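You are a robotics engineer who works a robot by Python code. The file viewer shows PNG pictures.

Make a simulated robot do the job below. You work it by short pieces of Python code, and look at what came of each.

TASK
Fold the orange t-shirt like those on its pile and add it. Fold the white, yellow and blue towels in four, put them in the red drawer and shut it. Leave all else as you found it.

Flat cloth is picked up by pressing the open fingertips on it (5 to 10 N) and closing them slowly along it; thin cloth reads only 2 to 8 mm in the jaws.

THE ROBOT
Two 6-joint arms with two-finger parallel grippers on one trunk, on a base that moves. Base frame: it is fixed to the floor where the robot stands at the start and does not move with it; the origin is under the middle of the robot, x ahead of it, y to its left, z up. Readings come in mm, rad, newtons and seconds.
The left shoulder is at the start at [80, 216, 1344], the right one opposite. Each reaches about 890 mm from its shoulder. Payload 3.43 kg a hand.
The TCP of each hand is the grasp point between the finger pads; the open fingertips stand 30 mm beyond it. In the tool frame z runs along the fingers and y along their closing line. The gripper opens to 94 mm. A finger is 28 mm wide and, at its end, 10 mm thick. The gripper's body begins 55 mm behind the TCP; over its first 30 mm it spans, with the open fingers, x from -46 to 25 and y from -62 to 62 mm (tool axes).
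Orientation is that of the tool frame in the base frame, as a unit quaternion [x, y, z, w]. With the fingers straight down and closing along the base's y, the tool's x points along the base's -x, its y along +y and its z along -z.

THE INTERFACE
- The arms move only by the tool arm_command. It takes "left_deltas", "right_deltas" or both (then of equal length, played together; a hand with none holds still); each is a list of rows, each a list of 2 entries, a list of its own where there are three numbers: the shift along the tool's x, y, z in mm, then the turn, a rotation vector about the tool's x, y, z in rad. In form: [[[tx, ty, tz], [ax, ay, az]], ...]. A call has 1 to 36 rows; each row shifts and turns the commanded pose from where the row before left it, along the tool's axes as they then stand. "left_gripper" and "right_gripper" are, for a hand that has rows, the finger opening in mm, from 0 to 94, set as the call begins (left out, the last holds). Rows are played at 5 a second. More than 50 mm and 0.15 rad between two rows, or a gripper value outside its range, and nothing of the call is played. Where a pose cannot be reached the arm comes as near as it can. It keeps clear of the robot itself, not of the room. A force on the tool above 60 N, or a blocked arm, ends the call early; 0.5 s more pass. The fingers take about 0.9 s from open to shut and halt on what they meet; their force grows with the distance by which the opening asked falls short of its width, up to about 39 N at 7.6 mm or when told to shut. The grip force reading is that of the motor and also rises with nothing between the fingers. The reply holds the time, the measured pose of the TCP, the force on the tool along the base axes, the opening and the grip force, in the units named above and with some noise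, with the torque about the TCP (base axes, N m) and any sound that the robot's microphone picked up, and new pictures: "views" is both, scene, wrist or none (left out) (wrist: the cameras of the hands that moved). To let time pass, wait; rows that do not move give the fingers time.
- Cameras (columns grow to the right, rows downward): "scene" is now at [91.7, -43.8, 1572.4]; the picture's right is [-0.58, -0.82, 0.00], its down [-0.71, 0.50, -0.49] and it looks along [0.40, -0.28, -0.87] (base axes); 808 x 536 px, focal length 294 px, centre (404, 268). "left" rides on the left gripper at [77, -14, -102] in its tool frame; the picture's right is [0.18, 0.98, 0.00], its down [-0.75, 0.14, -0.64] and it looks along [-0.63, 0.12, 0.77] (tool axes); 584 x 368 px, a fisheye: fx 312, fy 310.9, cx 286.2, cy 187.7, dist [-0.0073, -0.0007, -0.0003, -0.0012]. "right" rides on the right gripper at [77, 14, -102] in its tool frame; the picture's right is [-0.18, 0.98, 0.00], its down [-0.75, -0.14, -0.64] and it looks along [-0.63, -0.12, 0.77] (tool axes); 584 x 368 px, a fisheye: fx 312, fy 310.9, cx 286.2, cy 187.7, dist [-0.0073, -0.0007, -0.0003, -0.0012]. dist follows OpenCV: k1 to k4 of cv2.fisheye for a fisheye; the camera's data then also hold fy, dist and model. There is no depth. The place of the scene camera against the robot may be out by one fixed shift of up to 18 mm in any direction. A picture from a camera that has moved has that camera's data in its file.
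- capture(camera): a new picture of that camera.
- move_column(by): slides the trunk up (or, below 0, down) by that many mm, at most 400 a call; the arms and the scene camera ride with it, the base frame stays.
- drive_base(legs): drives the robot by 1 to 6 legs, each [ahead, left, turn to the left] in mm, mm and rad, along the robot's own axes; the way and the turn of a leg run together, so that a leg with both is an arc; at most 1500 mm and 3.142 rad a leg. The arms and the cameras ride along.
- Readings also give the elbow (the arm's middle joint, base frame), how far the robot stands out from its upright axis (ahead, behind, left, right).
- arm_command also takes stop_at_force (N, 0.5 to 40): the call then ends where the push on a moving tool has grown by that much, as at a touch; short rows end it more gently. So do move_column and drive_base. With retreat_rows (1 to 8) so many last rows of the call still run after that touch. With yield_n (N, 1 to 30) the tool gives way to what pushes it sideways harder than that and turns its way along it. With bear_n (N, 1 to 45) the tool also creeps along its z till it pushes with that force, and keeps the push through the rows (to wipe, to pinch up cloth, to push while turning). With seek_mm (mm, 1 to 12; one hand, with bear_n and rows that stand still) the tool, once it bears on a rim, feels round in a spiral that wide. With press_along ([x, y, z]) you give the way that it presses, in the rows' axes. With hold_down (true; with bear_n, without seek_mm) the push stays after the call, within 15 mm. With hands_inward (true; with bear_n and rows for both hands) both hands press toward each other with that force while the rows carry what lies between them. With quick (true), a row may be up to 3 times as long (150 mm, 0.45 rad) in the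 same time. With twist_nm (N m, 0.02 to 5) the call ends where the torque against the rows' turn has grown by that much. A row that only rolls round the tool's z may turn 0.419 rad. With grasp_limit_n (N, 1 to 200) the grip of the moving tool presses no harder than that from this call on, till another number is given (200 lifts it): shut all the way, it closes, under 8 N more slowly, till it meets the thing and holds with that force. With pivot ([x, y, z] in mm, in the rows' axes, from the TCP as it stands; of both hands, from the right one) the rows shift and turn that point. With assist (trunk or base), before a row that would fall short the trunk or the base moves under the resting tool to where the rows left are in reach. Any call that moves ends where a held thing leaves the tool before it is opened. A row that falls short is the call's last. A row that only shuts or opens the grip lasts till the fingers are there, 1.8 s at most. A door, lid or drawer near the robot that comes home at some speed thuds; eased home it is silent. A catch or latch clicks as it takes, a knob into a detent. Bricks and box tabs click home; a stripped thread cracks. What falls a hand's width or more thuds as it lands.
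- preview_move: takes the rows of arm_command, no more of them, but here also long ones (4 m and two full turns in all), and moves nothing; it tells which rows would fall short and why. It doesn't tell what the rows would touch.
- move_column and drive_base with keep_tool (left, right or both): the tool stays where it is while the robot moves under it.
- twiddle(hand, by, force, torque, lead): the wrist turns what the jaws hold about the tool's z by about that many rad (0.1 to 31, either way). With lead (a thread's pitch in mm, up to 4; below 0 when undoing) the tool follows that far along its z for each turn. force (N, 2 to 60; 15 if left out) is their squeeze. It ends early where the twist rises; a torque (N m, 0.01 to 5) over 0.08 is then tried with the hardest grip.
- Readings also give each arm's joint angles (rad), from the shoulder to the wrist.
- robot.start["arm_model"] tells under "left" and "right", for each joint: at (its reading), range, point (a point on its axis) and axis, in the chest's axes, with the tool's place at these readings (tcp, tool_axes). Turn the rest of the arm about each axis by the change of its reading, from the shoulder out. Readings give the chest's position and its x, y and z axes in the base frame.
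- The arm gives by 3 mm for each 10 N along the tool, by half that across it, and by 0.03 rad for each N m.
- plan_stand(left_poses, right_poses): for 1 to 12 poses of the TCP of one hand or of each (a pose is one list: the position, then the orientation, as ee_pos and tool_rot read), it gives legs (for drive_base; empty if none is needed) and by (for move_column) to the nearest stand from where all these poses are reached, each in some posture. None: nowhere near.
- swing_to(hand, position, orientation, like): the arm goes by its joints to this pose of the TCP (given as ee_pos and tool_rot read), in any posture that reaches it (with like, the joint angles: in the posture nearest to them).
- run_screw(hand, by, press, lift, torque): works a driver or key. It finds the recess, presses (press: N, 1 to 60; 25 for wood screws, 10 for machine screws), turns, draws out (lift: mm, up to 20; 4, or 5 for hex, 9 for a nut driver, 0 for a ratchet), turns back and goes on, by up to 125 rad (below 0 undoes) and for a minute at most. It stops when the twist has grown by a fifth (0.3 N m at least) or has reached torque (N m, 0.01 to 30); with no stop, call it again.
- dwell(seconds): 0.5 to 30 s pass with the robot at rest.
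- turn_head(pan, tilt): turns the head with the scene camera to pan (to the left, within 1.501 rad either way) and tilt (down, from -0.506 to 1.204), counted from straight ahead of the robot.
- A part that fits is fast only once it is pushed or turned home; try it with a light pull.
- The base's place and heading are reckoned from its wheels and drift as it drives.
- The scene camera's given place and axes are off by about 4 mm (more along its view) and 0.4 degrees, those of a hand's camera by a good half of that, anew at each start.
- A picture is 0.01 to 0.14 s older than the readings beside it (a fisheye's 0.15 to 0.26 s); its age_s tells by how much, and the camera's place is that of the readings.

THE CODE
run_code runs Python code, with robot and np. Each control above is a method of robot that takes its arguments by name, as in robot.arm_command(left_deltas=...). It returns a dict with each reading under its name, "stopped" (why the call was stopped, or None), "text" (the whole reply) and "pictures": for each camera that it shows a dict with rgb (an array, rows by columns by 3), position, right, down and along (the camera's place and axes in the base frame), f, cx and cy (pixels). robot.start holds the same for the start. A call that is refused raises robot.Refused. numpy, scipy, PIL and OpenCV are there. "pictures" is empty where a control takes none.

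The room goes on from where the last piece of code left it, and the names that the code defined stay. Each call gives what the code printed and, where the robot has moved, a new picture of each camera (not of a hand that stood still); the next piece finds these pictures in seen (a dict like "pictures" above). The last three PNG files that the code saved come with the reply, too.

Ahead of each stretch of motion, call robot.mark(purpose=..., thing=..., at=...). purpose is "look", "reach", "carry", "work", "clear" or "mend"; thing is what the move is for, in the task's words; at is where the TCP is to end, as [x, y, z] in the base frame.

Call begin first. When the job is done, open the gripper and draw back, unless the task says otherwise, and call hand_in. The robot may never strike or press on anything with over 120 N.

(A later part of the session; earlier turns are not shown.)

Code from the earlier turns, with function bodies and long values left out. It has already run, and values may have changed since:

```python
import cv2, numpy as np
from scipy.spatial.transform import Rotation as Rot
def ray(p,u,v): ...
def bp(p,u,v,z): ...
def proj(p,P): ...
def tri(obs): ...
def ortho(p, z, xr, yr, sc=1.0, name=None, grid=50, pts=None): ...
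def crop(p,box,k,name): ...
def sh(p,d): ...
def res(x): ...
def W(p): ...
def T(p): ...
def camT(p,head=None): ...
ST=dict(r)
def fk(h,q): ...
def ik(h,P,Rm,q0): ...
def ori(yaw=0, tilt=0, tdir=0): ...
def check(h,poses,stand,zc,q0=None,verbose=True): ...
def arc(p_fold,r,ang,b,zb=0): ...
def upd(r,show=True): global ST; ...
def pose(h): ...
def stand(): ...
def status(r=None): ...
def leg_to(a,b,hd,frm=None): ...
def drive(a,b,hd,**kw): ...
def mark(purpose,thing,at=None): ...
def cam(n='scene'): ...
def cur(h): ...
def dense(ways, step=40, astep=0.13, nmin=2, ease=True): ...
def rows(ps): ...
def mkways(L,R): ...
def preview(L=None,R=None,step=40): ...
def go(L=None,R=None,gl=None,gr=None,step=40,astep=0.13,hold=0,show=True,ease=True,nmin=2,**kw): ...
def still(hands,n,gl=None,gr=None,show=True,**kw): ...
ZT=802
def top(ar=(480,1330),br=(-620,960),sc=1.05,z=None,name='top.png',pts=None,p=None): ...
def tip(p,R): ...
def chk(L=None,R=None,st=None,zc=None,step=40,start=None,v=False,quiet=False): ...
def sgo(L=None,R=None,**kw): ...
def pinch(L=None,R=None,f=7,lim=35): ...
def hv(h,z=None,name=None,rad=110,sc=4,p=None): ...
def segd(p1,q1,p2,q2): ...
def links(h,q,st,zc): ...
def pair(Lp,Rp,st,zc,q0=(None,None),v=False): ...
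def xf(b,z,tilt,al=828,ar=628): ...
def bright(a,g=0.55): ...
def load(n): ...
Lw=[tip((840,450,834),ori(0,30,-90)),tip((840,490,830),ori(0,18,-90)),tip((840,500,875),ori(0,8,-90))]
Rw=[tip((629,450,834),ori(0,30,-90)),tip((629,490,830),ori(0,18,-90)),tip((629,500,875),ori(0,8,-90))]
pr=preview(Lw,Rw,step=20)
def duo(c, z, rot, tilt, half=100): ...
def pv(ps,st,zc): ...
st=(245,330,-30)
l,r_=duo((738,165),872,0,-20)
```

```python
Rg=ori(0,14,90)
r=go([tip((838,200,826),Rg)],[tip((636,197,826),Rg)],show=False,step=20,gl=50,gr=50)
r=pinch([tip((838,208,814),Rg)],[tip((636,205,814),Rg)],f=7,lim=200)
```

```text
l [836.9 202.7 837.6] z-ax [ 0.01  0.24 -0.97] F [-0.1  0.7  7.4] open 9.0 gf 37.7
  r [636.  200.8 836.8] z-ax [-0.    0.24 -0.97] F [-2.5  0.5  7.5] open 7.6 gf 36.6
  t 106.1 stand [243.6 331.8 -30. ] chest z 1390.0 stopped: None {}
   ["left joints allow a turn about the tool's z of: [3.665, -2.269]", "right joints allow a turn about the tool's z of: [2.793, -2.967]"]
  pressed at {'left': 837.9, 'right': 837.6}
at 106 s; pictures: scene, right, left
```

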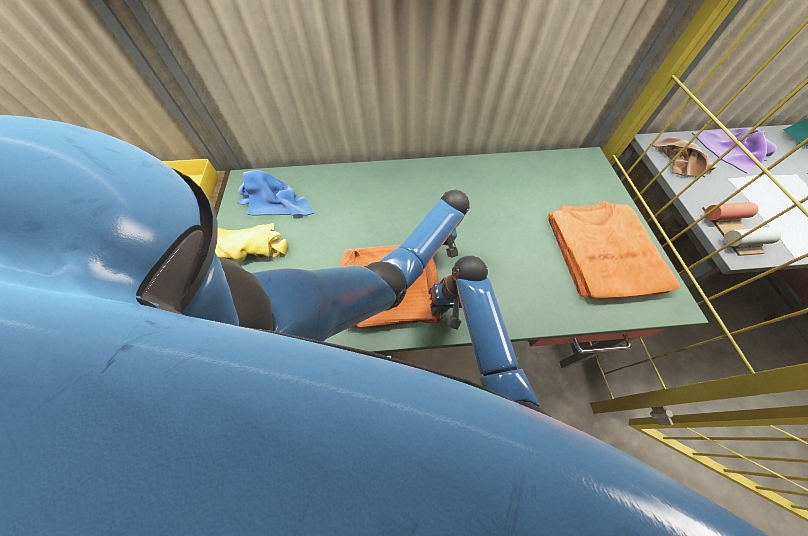

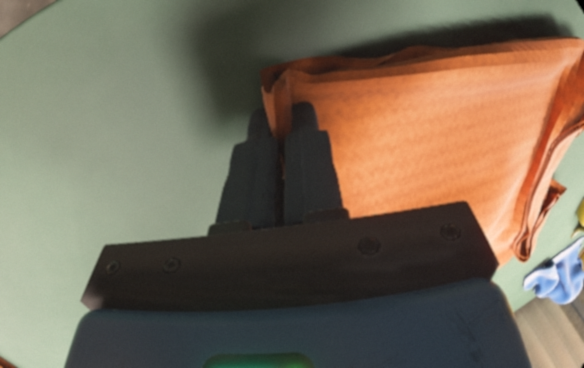

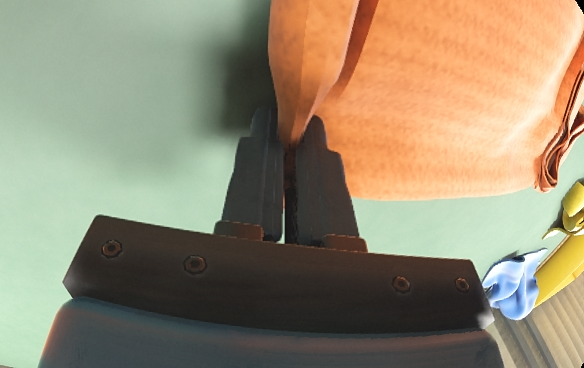

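```python
H=100.5
for st in[(150,-200,-12),(130,-230,-10)]:
    print(st);o=pv([duo((790,-372),1215,90,42),duo((990,-372),1180,90,42),duo((900,-372),1150,90,40),duo((740,-372),1030,90,42),duo((650,-372),920,90,50),duo((615,-372),865,90,55)],st,1505)
ps=[duo((736.5,205),865,0,-8,H)]
ps2=[duo((738,160),1060,3,8,H),duo((755,80),1140,18,28,H),duo((770,30),1195,42,40,H),duo((765,20),1215,72,42,H)]
o=pv(ps,stand(),1390);o=pv(ps2,stand(),1505)
```

```text
(150, -200, -12)
 err 0 0 clear 51 [-0.43  0.46  1.88 -0.41 -1.7   2.02] [-0.11  0.47  1.86  0.07 -1.6  -1.64] elb [ 428. -121. 1196.] [ 378. -447. 1198.]
 err 0 0 clear 51 [-0.23  0.89  0.96 -0.32 -1.18  2.04] [-0.14  1.04  0.65  0.06 -0.96 -1.65] elb [ 548. -136. 1305.] [ 514. -450. 1354.]
 err 0 0 clear 51 [-0.3   0.62  1.38 -0.33 -1.38  2.04] [-0.13  0.69  1.26  0.05 -1.25 -1.65] elb [ 483. -123. 1232.] [ 441. -448. 1248.]
 err 0 0 clear 51 [-0.5   0.16  1.69 -0.47 -1.28  2.28] [-0.1   0.14  1.72  0.08 -1.13 -1.69] elb [ 344.  -66. 1153.] [ 269. -437. 1151.]
 err 0 0 clear 51 [-0.72 -0.05  1.51 -0.81 -1.02  2.78] [-0.06 -0.16  1.63  0.21 -0.61 -1.84] elb [ 285.  -21. 1141.] [ 162. -424. 1142.]
 err 15 0 clear 55 [-0.81 -0.07  1.35 -0.95 -0.95  3.  ] [-0.03 -0.22  1.44  0.52 -0.31 -2.18] elb [ 280.  -17. 1141.] [ 142. -420. 1143.]
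(130, -230, -10)
 err 0 0 clear 51 [-0.38  0.47  1.85 -0.36 -1.66  1.97] [-0.14  0.49  1.82  0.02 -1.58 -1.6 ] elb [ 414. -136. 1200.] [ 374. -463. 1202.]
 err 0 0 clear 51 [-0.21  0.95  0.84 -0.29 -1.11  2.  ] [-0.15  1.13  0.47  0.02 -0.86 -1.6 ] elb [ 538. -151. 1324.] [ 514. -464. 1383.]
 err 0 0 clear 51 [-0.27  0.66  1.31 -0.29 -1.33  1.99] [-0.15  0.72  1.2   0.02 -1.22 -1.6 ] elb [ 472. -140. 1241.] [ 438. -464. 1257.]
 err 0 0 clear 51 [-0.45  0.17  1.67 -0.42 -1.24  2.2 ] [-0.14  0.17  1.68  0.03 -1.11 -1.61] elb [ 326.  -88. 1154.] [ 267. -460. 1154.]
 err 0 0 clear 51 [-0.65 -0.06  1.52 -0.77 -0.94  2.69] [-0.12 -0.14  1.6   0.07 -0.6  -1.67] elb [ 258.  -44. 1141.] [ 158. -456. 1141.]
 err 7 0 clear 53 [-0.75 -0.08  1.33 -0.99 -0.86  3.  ] [-0.11 -0.2   1.42  0.2  -0.27 -1.8 ] elb [ 251.  -38. 1141.] [ 137. -454. 1142.]
 err 0 0 clear 22 [-0.11  0.47  1.26 -0.12 -1.81  0.61] [-0.68  0.24  1.61  0.14 -1.82  0.19] elb [ 580.  362. 1084.] [ 324.  124. 1047.]
 err 0 17 clear 34 [-0.07  0.47  1.52  0.12 -1.9   0.69] [-0.71  0.27  1.79 -0.16 -2.01  0.06] elb [ 583.  369. 1198.] [ 334.  130. 1165.]
 err 0 14 clear 55 [-0.06  0.46  1.72  0.3  -1.77  1.02] [-0.64  0.3   1.94 -0.56 -2.01 -0.51] elb [ 582.  372. 1196.] [ 347.  122. 1170.]
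 err 0 0 clear 52 [-0.17  0.37  1.97  0.09 -1.65  1.47] [-0.45  0.31  2.07 -0.47 -1.81 -1.06] elb [ 548.  372. 1181.] [ 349.   94. 1171.]
 err 0 0 clear 52 [-0.42  0.33  2.1  -0.42 -1.78  1.98] [-0.19  0.36  2.05  0.01 -1.67 -1.58] elb [ 509.  356. 1174.] [ 357.   52. 1179.]
at 106 s; pictures: none, as the robot has not moved
```

```python
def gop(ps,**kw): return sgo([p_[0] for p_ in ps],[p_[1] for p_ in ps],**kw)
mark('carry','orange t-shirt',(615,-272,885))
r=gop([duo((736.5,205),850,0,-4,H)],step=15,show=False)
r=upd(robot.move_column(by=116))
ps2=[duo((742,140),1030,3,14,H),duo((765,60),1120,20,33,H),duo((780,20),1190,45,42,H),duo((775,10),1215,75,42,H)]
o=pv(ps2,stand(),ST['chest position'][2])
r=gop(ps2,step=30,astep=0.1)
```

```text
4 rows: every row is in reach
  l [838.1 203.  992.4] z-ax [-0.    0.07 -1.  ] F [ 0.1 -1.7  0.6] open 8.4 gf 34.8
  r [636.  202.7 992.3] z-ax [ 0.    0.07 -1.  ] F [-1.2  0.4  0. ] open 7.6 gf 36.0
  t 109.3 stand [243.6 331.8 -30. ] chest z 1505.6 stopped: None {}
 err 0 0 clear 28 [-0.06  0.44  1.45  0.2  -1.74  0.68] [-0.72  0.28  1.69 -0.27 -2.    0.04] elb [ 578.  375. 1194.] [ 338.  132. 1168.]
 err 0 0 clear 52 [-0.07  0.42  1.67  0.33 -1.61  1.03] [-0.62  0.29  1.87 -0.6  -1.94 -0.54] elb [ 572.  378. 1190.] [ 344.  119. 1170.]
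 err 0 0 clear 52 [-0.19  0.36  1.95  0.05 -1.57  1.52] [-0.41  0.3   2.04 -0.43 -1.71 -1.1 ] elb [ 543.  373. 1179.] [ 346.   89. 1170.]
 err 0 0 clear 52 [-0.44  0.36  2.05 -0.46 -1.78  2.03] [-0.16  0.4   1.98  0.07 -1.65 -1.64] elb [ 512.  346. 1179.] [ 367.   42. 1186.]
17 rows: every row is in reach
  l [ 781.1  112.7 1237.9] z-ax [ 0.65 -0.18 -0.74] F [ 1.3 -0.9  0.8] open 7.8 gf 32.6
  r [ 728.7  -82.6 1237.6] z-ax [ 0.64 -0.18 -0.75] F [-2.1  0.5  1.9] open 7.2 gf 34.6
  t 113.8 stand [243.6 331.8 -30. ] chest z 1505.6 stopped: None {}
  rows 19 err {'l': array([-0.5,  0.4,  0.6]), 'r': array([-0.9, -0.7,  0.3])}
   ["left joints allow a turn about the tool's z of: [4.887, -0.873]", "right joints allow a turn about the tool's z of: [4.538, -1.222]"]
at 114 s; pictures: scene, right, left
```

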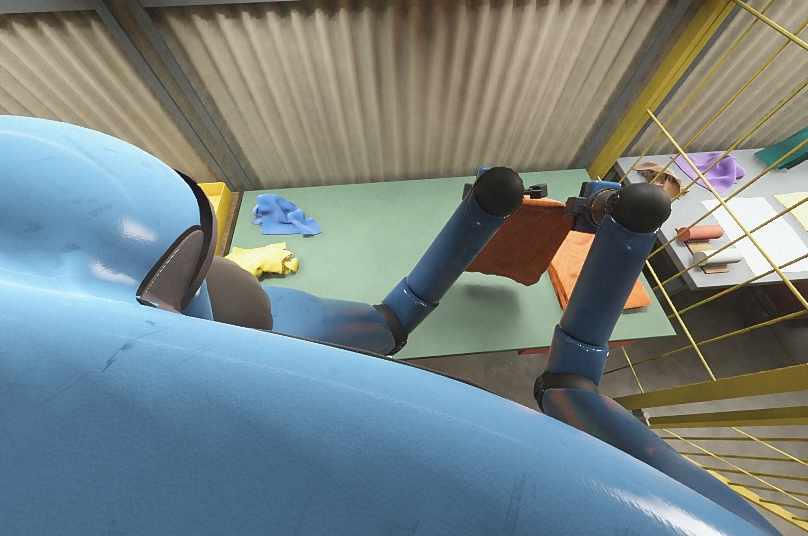

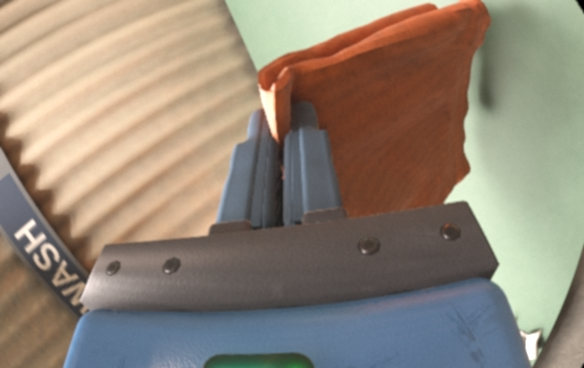

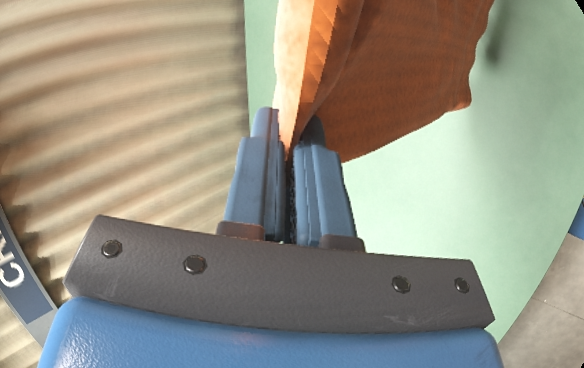

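```python
ps_=cam();pl=cam('left');pr_=cam('right')
print(tri([(pl,470,104),(pr_,468,176)]),tri([(pl,470,104),(pr_,468,176),(ps_,466,271)]),tri([(pr_,487,12),(ps_,533,287)]))
crop(ps_,(420,150,680,330),5,'a.png');crop(pr_,(230,0,530,230),4,'b.png')
```

```text
(array([757.9, 129.8, 921.3]), [0.2074923205653516, 0.20749232056510522]) (array([752.6, 117.7, 946.4]), [7.5456919931764865, 4.729701701213301, 4.2176959543691135]) (array([701.5, -95.4, 906. ]), [2.59770046731002, 2.597700467310032])
at 115 s; pictures: a.png, b.png
```

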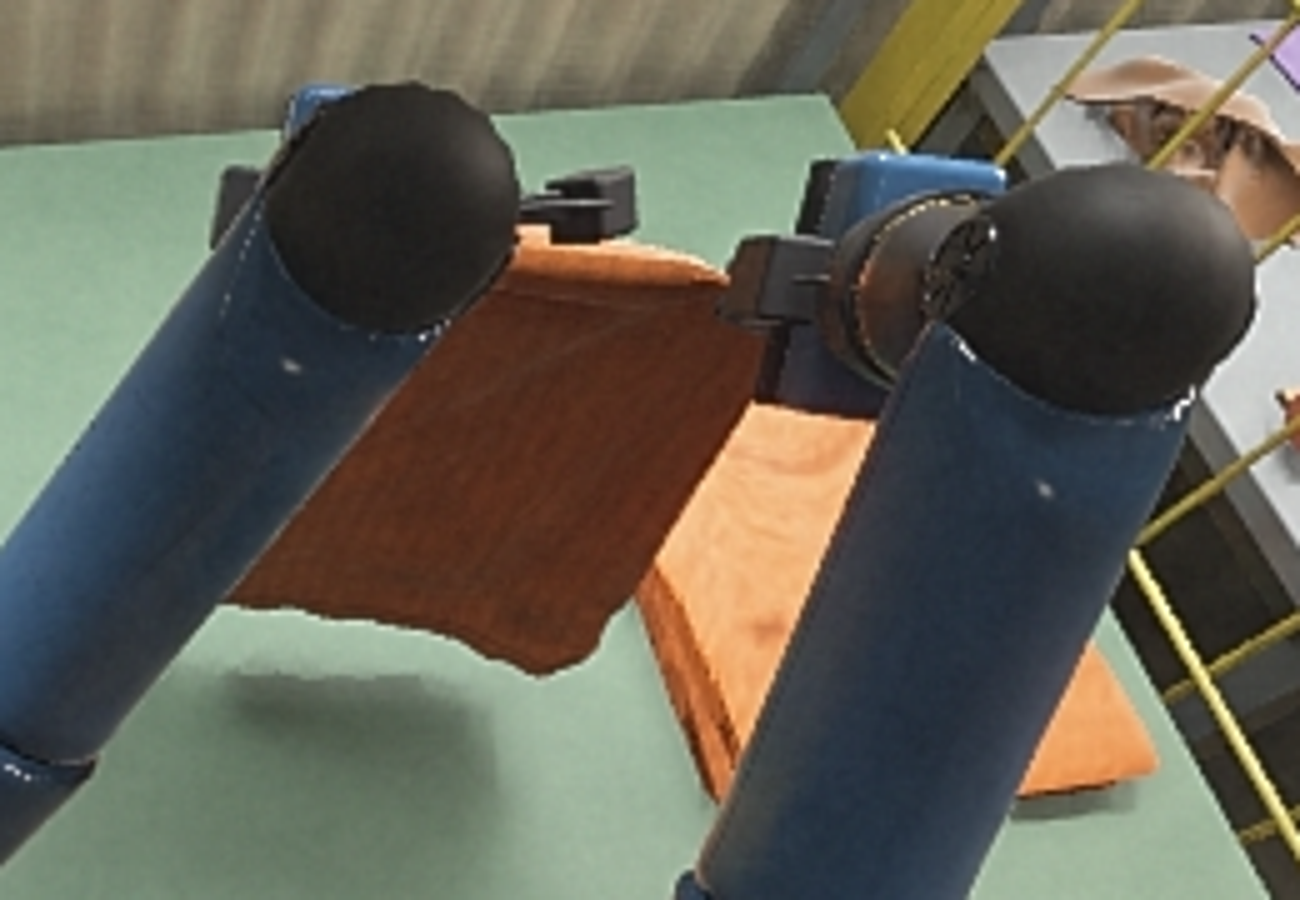

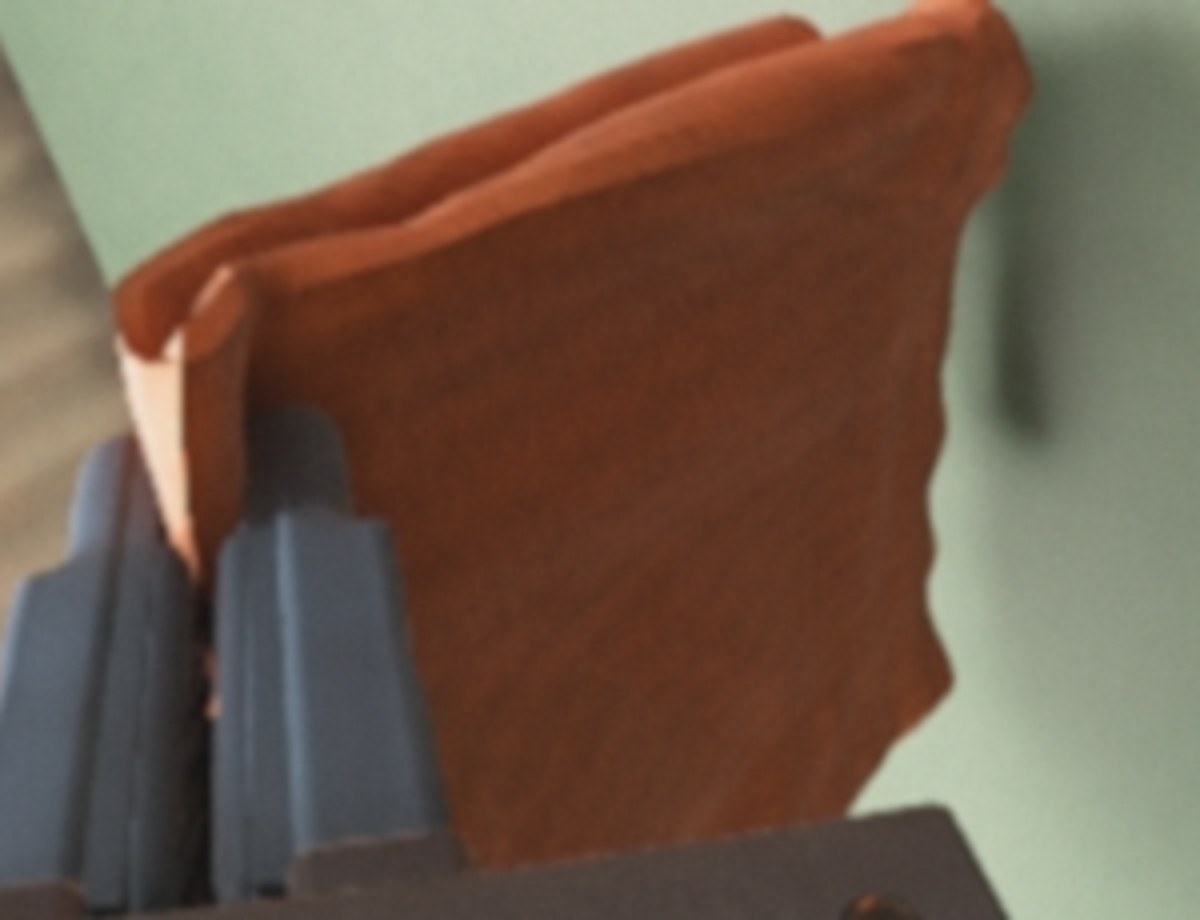

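```python
def lay(bc,af=1030,ae=630): return [duo((af,bc),1128,90,50,H),duo((940,bc),1088,90,48,H),duo((800,bc),1010,90,46,H),duo((690,bc),925,90,48,H),duo((ae,bc),872,90,52,H)]
for st,zc in[((190,-215,-5),1415),((185,-200,-12),1415),((185,-215,-8),1360)]:
    print(st,zc);o=pv(lay(-370),st,zc)
```

```text
(190, -215, -5) 1415
 err 0 0 clear 52 [-0.35  0.9   0.98 -0.38 -1.09  2.04] [-0.03  0.83  1.12  0.05 -1.08 -1.63] elb [ 566. -137. 1218.] [ 542. -453. 1196.]
 err 0 0 clear 52 [-0.42  0.62  1.39 -0.39 -1.26  2.05] [-0.02  0.55  1.53  0.05 -1.24 -1.63] elb [ 500. -124. 1143.] [ 470. -451. 1125.]
 err 0 0 clear 52 [-0.57  0.26  1.75 -0.47 -1.34  2.17] [ 0.    0.13  1.92  0.07 -1.25 -1.65] elb [ 390.  -85. 1074.] [ 333. -444. 1060.]
 err 0 0 clear 52 [-0.77 -0.02  1.8  -0.64 -1.23  2.47] [ 0.04 -0.24  2.02  0.12 -0.94 -1.73] elb [ 307.  -29. 1052.] [ 199. -430. 1055.]
 err 0 0 clear 52 [-0.95 -0.14  1.71 -0.83 -1.16  2.78] [ 0.09 -0.43  1.95  0.23 -0.63 -1.87] elb [ 282.    3. 1051.] [ 134. -416. 1071.]
(185, -200, -12) 1415
 err 0 0 clear 52 [-0.24  0.83  1.1  -0.38 -1.15  2.04] [-0.14  0.95  0.87  0.06 -0.95 -1.65] elb [ 572. -134. 1199.] [ 534. -449. 1235.]
 err 0 0 clear 52 [-0.31  0.58  1.47 -0.4  -1.3   2.05] [-0.13  0.64  1.37  0.06 -1.17 -1.65] elb [ 506. -120. 1132.] [ 463. -447. 1146.]
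 err 0 0 clear 52 [-0.48  0.22  1.8  -0.48 -1.37  2.19] [-0.11  0.21  1.81  0.08 -1.22 -1.67] elb [ 397.  -78. 1069.] [ 330. -439. 1069.]
 err 0 0 clear 52 [-0.7  -0.05  1.84 -0.66 -1.26  2.51] [-0.07 -0.15  1.93  0.13 -0.96 -1.74] elb [ 319.  -19. 1051.] [ 200. -425. 1051.]
 err 0 0 clear 52 [-0.88 -0.16  1.74 -0.85 -1.2   2.83] [-0.02 -0.34  1.89  0.24 -0.66 -1.88] elb [ 299.   13. 1051.] [ 134. -411. 1061.]
(185, -215, -8) 1360
 err 0 0 clear 52 [-0.29  0.92  1.11 -0.35 -1.23  1.98] [-0.09  0.94  1.08  0.04 -1.14 -1.62] elb [ 577. -143. 1171.] [ 548. -455. 1176.]
 err 0 0 clear 52 [-0.36  0.67  1.5  -0.37 -1.4   1.98] [-0.08  0.65  1.52  0.04 -1.34 -1.62] elb [ 516. -134. 1098.] [ 484. -454. 1095.]
 err 0 0 clear 52 [-0.51  0.3   1.88 -0.45 -1.49  2.1 ] [-0.06  0.23  1.97  0.06 -1.4  -1.63] elb [ 406.  -98. 1024.] [ 353. -449. 1016.]
 err 0 0 clear 52 [-0.72 -0.02  1.97 -0.61 -1.37  2.37] [-0.03 -0.17  2.13  0.09 -1.12 -1.68] elb [314. -36. 997.] [ 209. -437.  997.]
 err 0 0 clear 52 [-0.9  -0.16  1.91 -0.79 -1.28  2.66] [ 0.01 -0.4   2.1   0.16 -0.81 -1.77] elb [283.   6. 996.] [ 129. -424. 1012.]
at 115 s; pictures: none, as the robot has not moved
```

```python
r=drive(188,-200,-10)
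r=upd(robot.turn_head(pan=0.1,tilt=0.95),False)
p=top((480,1100),(-700,0),1.6,z=840)
pl=cam('left');pr_=cam('right')
ortho(pl,840,(480,1100),(-700,0),1.3,'a.png');ortho(pr_,840,(480,1100),(-700,0),1.3,'b.png')
```

```text
l [ 770.8 -247.8 1237.9] z-ax [ 0.67  0.05 -0.74] F [ 1.7  0.1 -0.1] open 7.8 gf 32.6
  r [ 785.3 -449.  1238.4] z-ax [ 0.67  0.04 -0.75] F [-1.7  0.1 -1.2] open 7.0 gf 34.8
  t 118.8 stand [ 191.3 -218.7  -10.7] chest z 1505.6 stopped: None {}
at 120 s; pictures: scene, right, left, top.png, a.png, b.png
```

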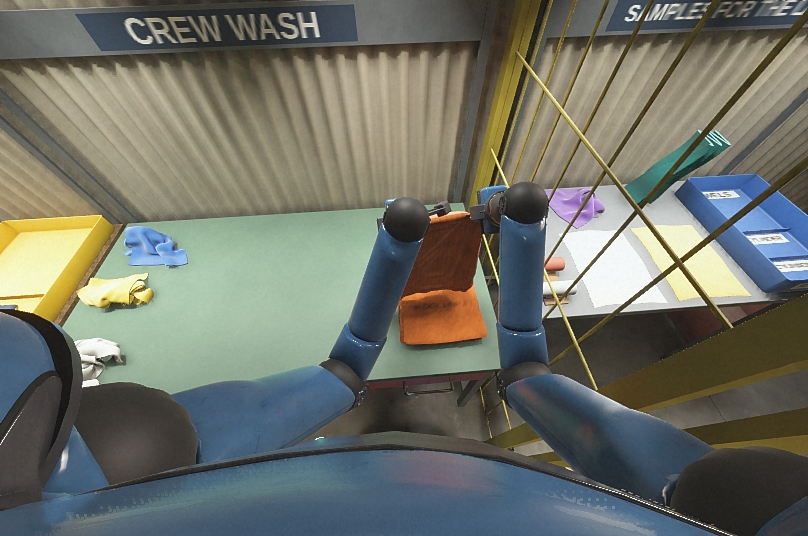

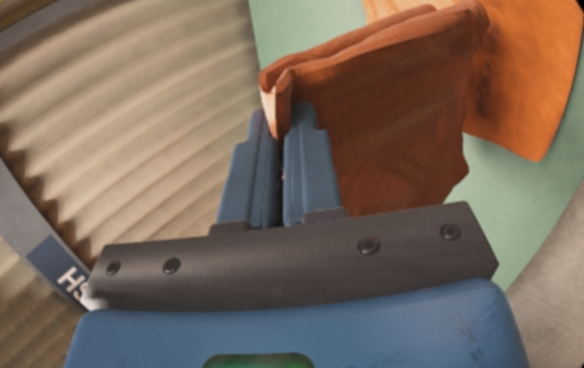

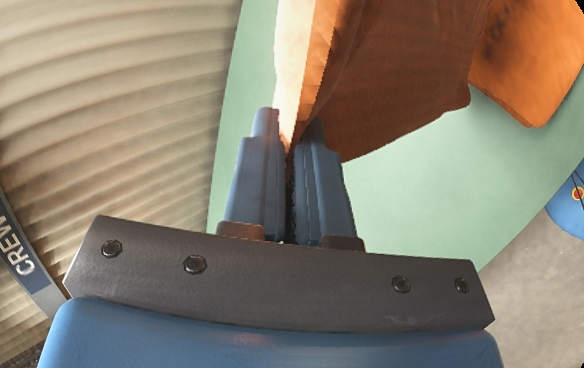

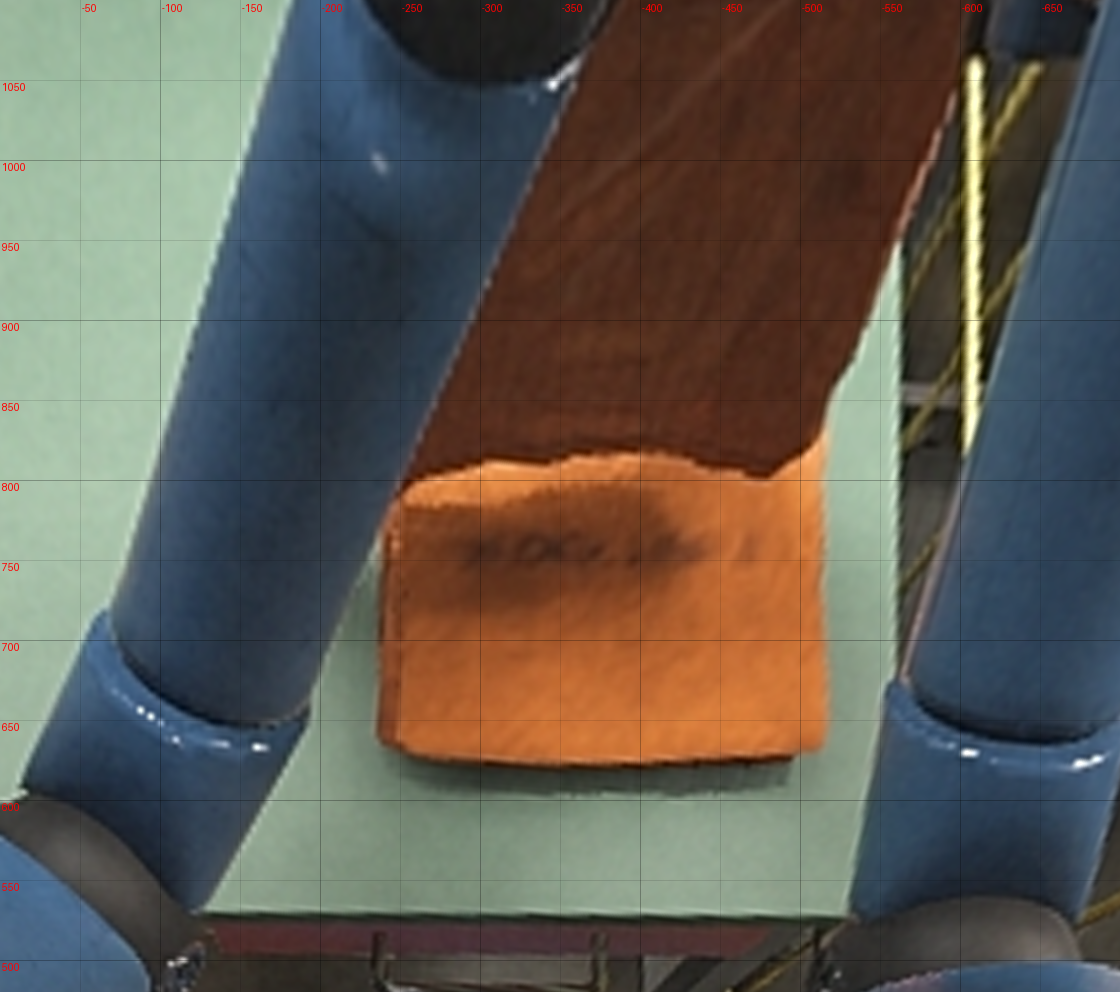

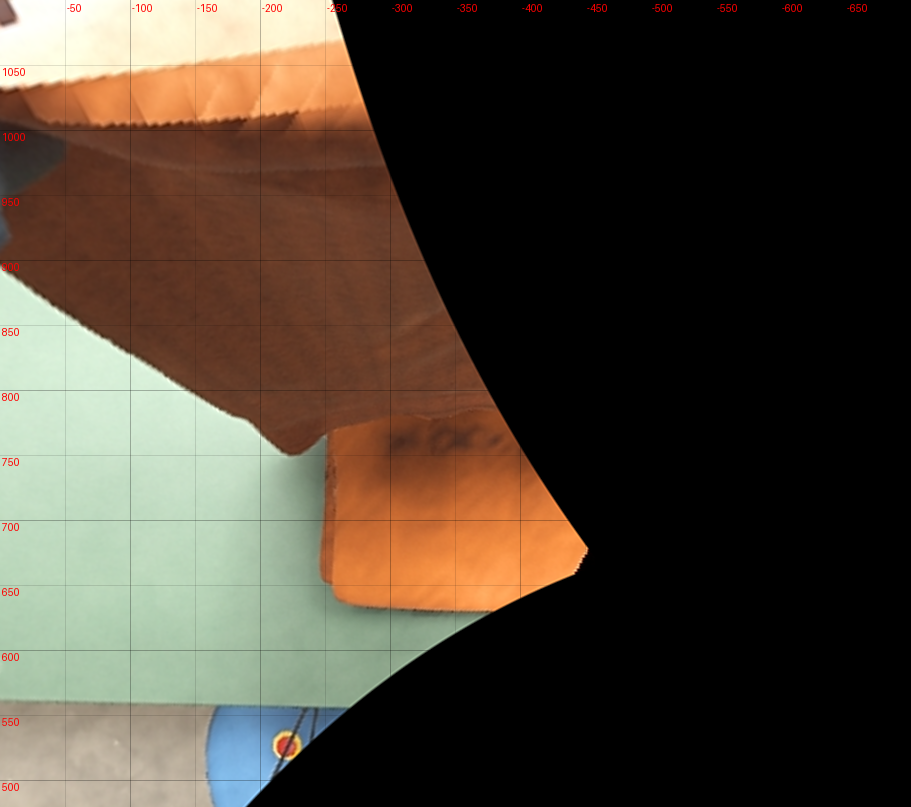

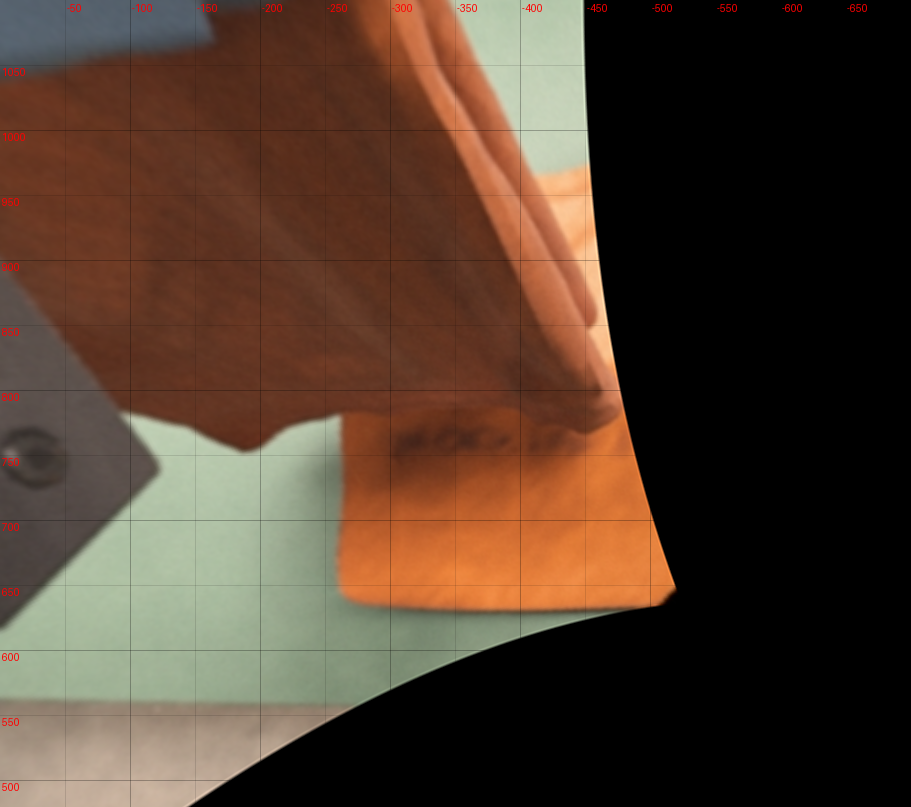

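```python
bc=-378
o=pv([duo((1045,bc),1215,90,50,H)],stand(),1505);o=pv(lay(bc,1045,660),stand(),1415)
r=gop([duo((1045,bc),1215,90,50,H)],step=32,show=False)
r=upd(robot.move_column(by=-88))
r=gop([duo((960,bc),1095,90,48,H),duo((820,bc),1015,90,46,H),duo((735,bc),945,90,47,H)],step=24)
p=top((480,1200),(-700,0),1.4,z=850)
```

```text
err 0 0 clear 52 [-0.24  0.86  1.04 -0.37 -1.11  2.03] [-0.14  0.96  0.84  0.05 -0.93 -1.63] elb [ 581. -147. 1297.] [ 548. -462. 1329.]
 err 0 0 clear 52 [-0.24  0.86  1.05 -0.37 -1.11  2.03] [-0.14  0.97  0.85  0.05 -0.94 -1.63] elb [ 582. -147. 1208.] [ 548. -462. 1239.]
 err 0 0 clear 52 [-0.32  0.56  1.5  -0.39 -1.31  2.03] [-0.13  0.6   1.43  0.05 -1.19 -1.63] elb [ 506. -132. 1129.] [ 465. -460. 1137.]
 err 0 0 clear 52 [-0.49  0.2   1.82 -0.48 -1.37  2.18] [-0.1   0.18  1.85  0.06 -1.23 -1.65] elb [ 395.  -90. 1068.] [ 331. -454. 1065.]
 err 0 0 clear 52 [-0.71 -0.07  1.86 -0.66 -1.25  2.5 ] [-0.07 -0.19  1.97  0.11 -0.95 -1.71] elb [ 316.  -30. 1051.] [ 199. -442. 1052.]
 err 0 0 clear 52 [-0.81 -0.14  1.72 -0.82 -1.13  2.76] [-0.05 -0.29  1.85  0.17 -0.66 -1.79] elb [ 303.  -10. 1051.] [ 161. -436. 1058.]
9 rows: every row is in reach
  l [1022.5 -276.7 1145.2] z-ax [ 0.76  0.   -0.65] F [ 3.  -1.5  1.1] open 7.8 gf 32.6
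  r [1022.  -478.6 1146.7] z-ax [ 0.76 -0.   -0.64] F [-2.6  0.5 -0.7] open 7.0 gf 33.9
  t 124.7 stand [ 191.3 -219.   -10.7] chest z 1417.7 stopped: None {}
17 rows: every row is in reach
  l [ 712.9 -277.1  964.5] z-ax [ 0.73 -0.   -0.68] F [ 3.  -1.3 -0.4] open 7.8 gf 32.5
  r [ 713.2 -478.4  963.7] z-ax [ 0.73 -0.   -0.68] F [0.8 1.8 1.2] open 7.0 gf 34.7
  t 128.7 stand [ 191.2 -218.9  -10.7] chest z 1417.7 stopped: None {}
  rows 17 err {'l': array([-0.2,  0.4, -1. ]), 'r': array([ 0.1,  0.1, -1.8])}
   ["left joints allow a turn about the tool's z of: [5.236, -0.524]", "right joints allow a turn about the tool's z of: [4.538, -1.222]"]
at 129 s; pictures: scene, right, left, top.png
```

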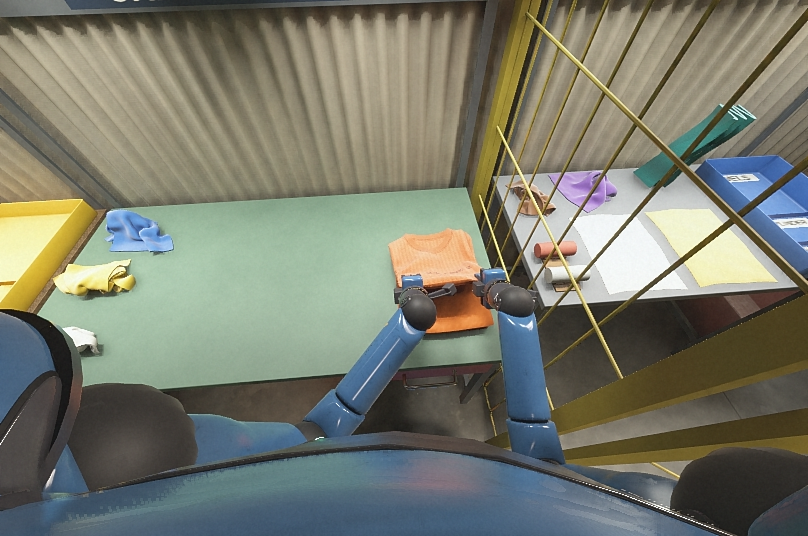

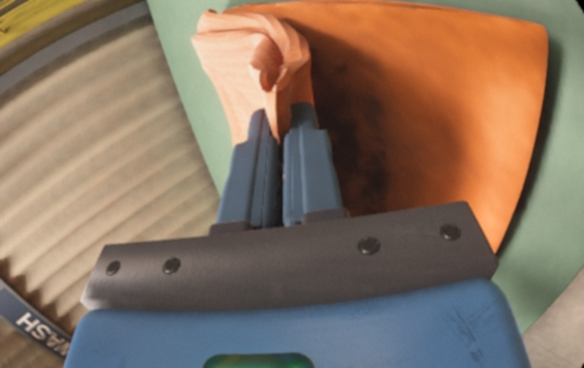

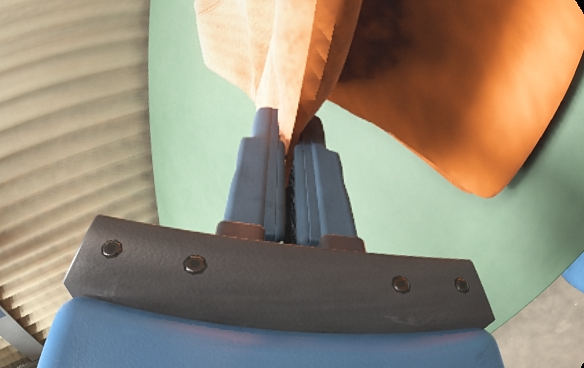

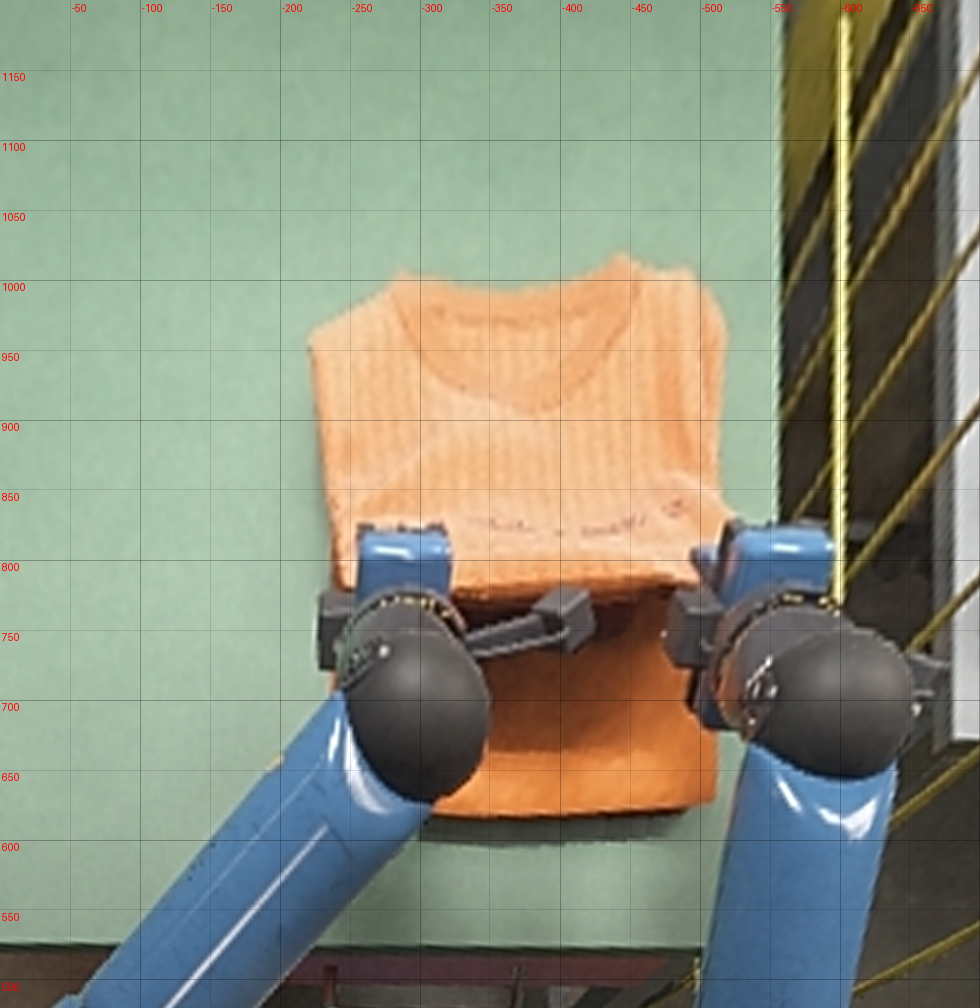

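```python
r=gop([duo((685,-380),905,90,49,H),duo((648,-381),872,90,52,H)],step=18)
p=top((480,1200),(-700,0),1.4,z=855)
```

```text
8 rows: every row is in reach
  l [ 625.3 -281.8  890.6] z-ax [ 0.79  0.   -0.61] F [ 3.2  0.5 -0.1] open 7.6 gf 32.8
  r [ 624.9 -482.2  890.6] z-ax [ 0.79  0.   -0.61] F [ 2.  -0.5 -0.8] open 7.0 gf 34.2
  t 131.0 stand [ 191.2 -218.9  -10.7] chest z 1417.7 stopped: None {}
  rows 8 err {'l': array([ 1. , -1.3,  0.1]), 'r': array([ 0.5, -0.7,  0.1])}
   ["left joints allow a turn about the tool's z of: [5.76, -0.175]", "right joints allow a turn about the tool's z of: [4.712, -1.047]"]
at 131 s; pictures: scene, right, left, top.png
```

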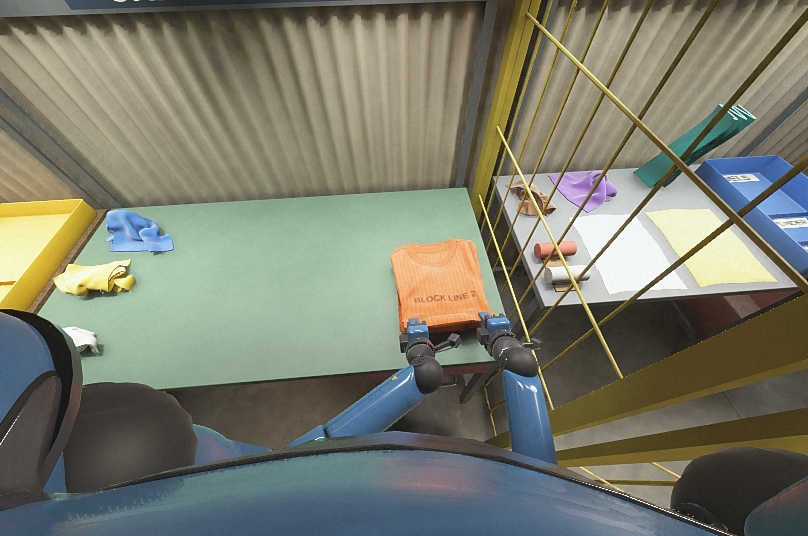

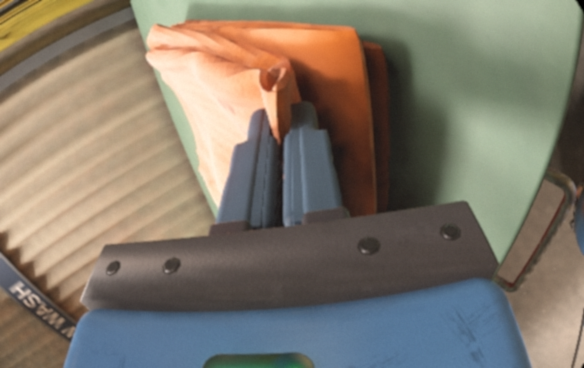

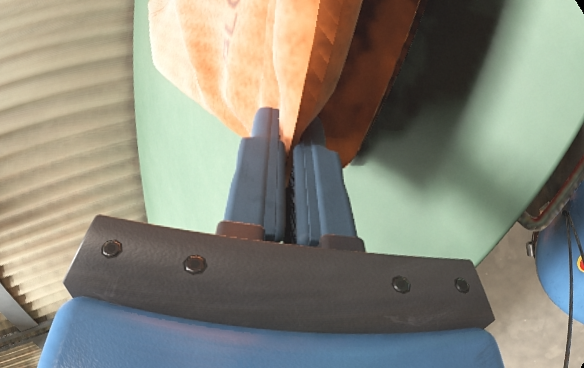

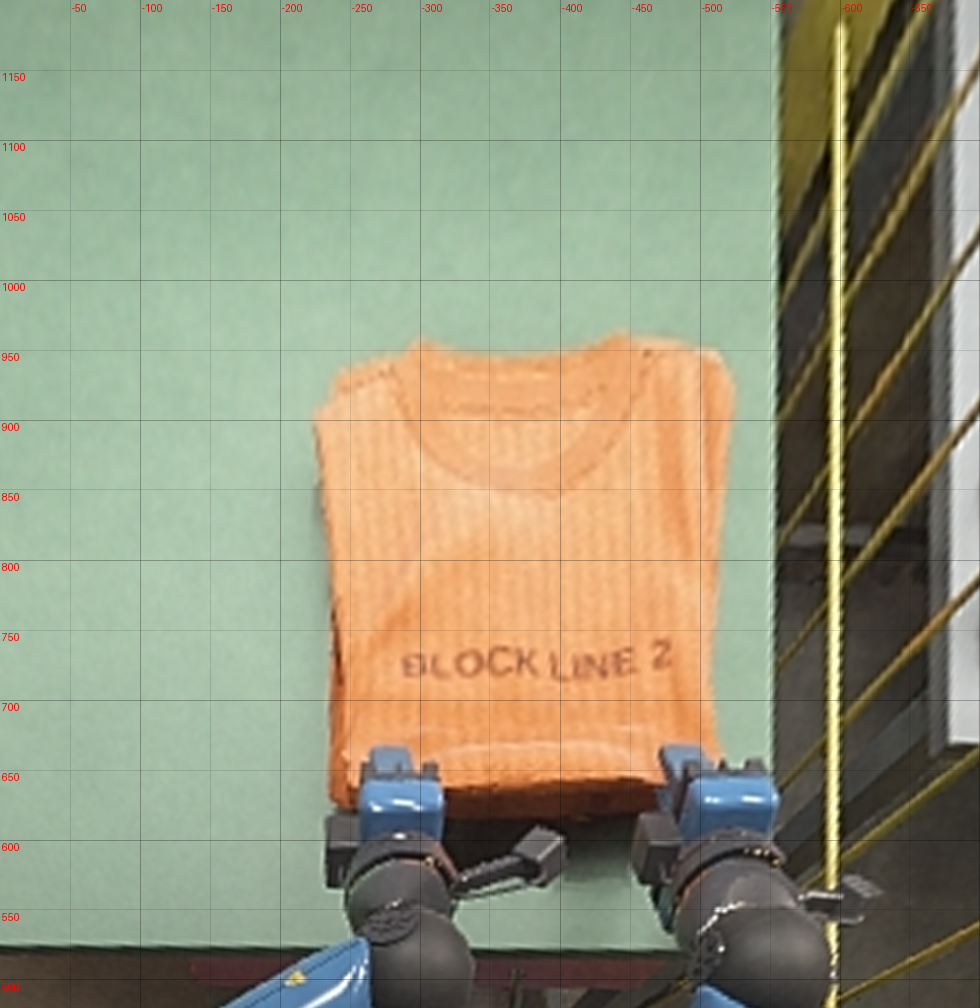

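```python
Lw=[tip((612,-279,888),ori(88,48,0)),tip((590,-250,935),ori(70,35,0))]
Rw=[tip((612,-480,888),ori(88,48,0)),tip((590,-462,935),ori(70,35,0))]
o=pair(Lw,Rw,stand(),ST['chest position'][2],v=True)
pr=preview(Lw,Rw,step=25)
if 'every row' in pr['text']:
    mark('clear','orange t-shirt',Lw[-1][0])
    r=still(['left','right'],1,gl=34,gr=34,show=False)
    r=sgo(Lw,Rw,step=25)
    p=top((480,1200),(-700,0),1.4,z=855)
```

```text
err 0 0 clear 51 [-0.92 -0.19  1.85 -0.76 -1.3   2.72] [-0.02 -0.4   2.01  0.17 -0.79 -1.77] elb [ 295.    7. 1055.] [ 123. -428. 1070.]
 err 0 0 clear 56 [-0.82 -0.21  2.13 -0.51 -1.55  2.14] [-0.11 -0.34  2.23  0.04 -1.28 -1.29] elb [ 288.   13. 1056.] [ 143. -439. 1064.]
6 rows: every row is in reach
6 rows: every row is in reach
  l [ 572.3 -249.8  959.5] z-ax [ 0.57 -0.   -0.82] F [ 3.9 -1.1 -0.6] open 33.6 gf 0.2
  r [ 572.3 -462.5  959.8] z-ax [ 0.58  0.01 -0.82] F [-0.5 -0.4 -1.5] open 34.0 gf 0.0
  t 134.9 stand [ 191.2 -218.9  -10.7] chest z 1417.7 stopped: None {}
  rows 6 err {'l': array([-0.5,  0.2, -0.1]), 'r': array([-0.5, -0.5,  0.2])}
   ["left joints allow a turn about the tool's z of: [5.061, -0.873]", "right joints allow a turn about the tool's z of: [4.189, -1.571]"]
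at 135 s; pictures: scene, right, left, top.png
```

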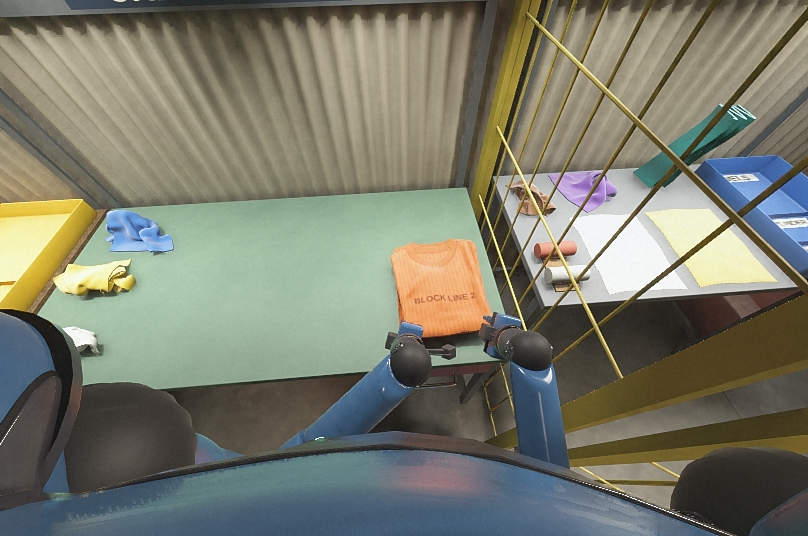

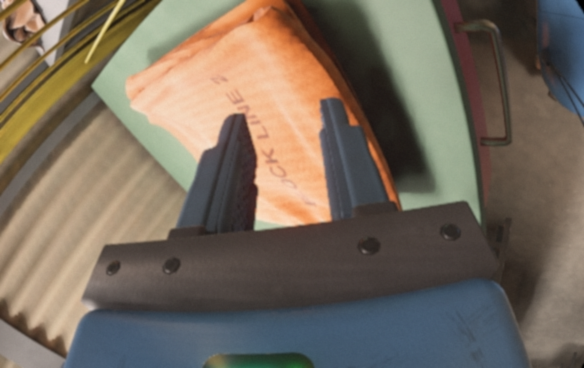

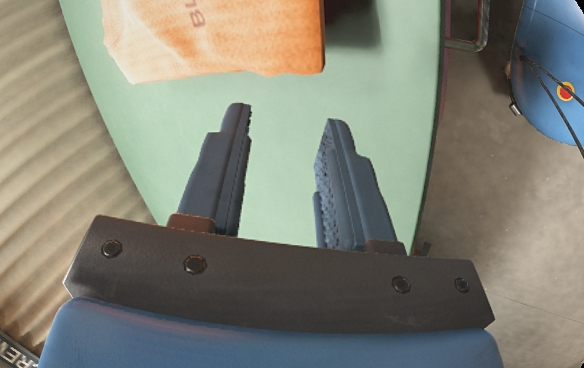

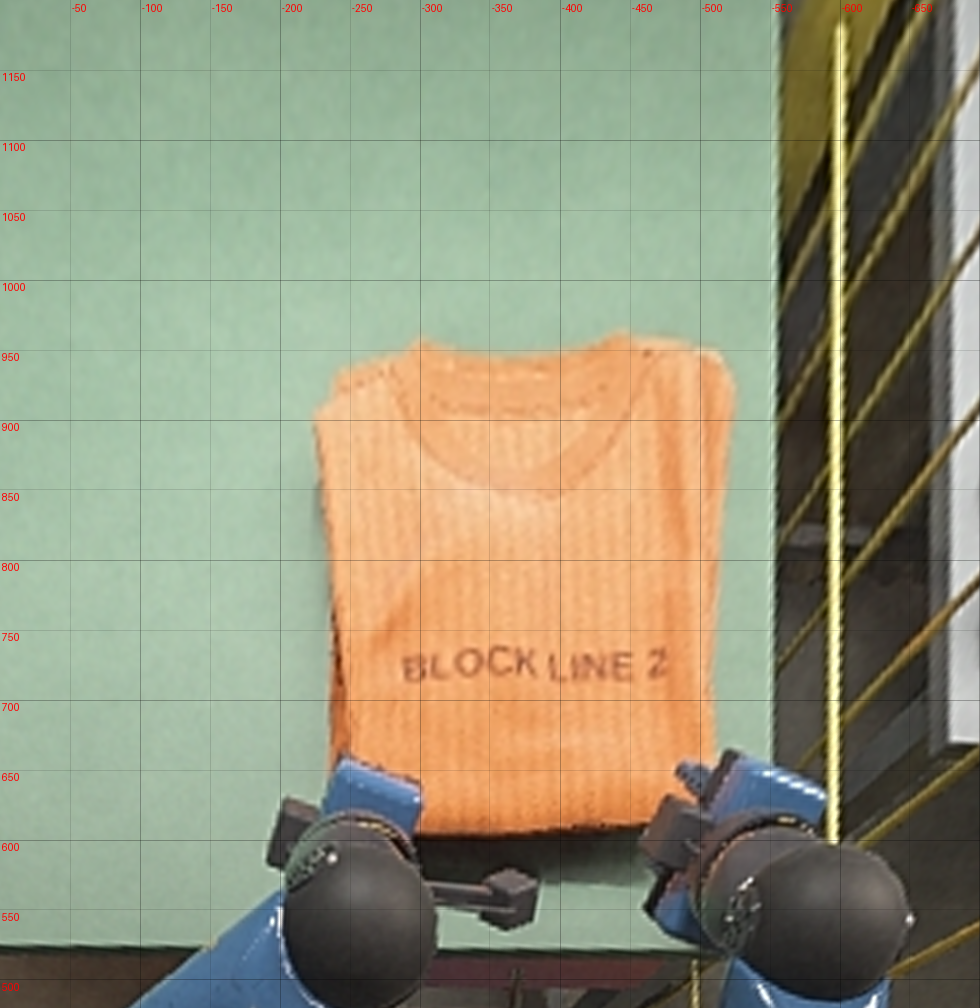

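```python
def rel(x,y,z,yaw=0,tilt=0,tdir=0,st=None):
    st=stand() if st is None else st; Rs=Rot.from_euler('z',st[2],degrees=True)
    return tip(Rs.apply([x,y,0])+[st[0],st[1],z],Rs*ori(yaw,tilt,tdir))
mark('reach','white towel',(620,720,900))
r=sgo([rel(400,130,950,0,15)],[rel(420,-200,950,0,15)],gl=50,gr=50,step=45,show=False)
r=drive(215,540,0)
p=top((480,1330),(350,1000),1.5,z=815)
```

```text
13 rows: every row is in reach
  l [616.8 650.8 979.1] z-ax [ 0.26 -0.   -0.97] F [3.  1.2 0.3] open 49.6 gf 0.0
  r [631.4 321.5 978.1] z-ax [ 0.26 -0.01 -0.97] F [ 0.   0.8 -0.4] open 50.0 gf 0.1
  t 142.9 stand [222.5 532.   -1. ] chest z 1417.7 stopped: None {}
at 143 s; pictures: scene, right, left, top.png
```

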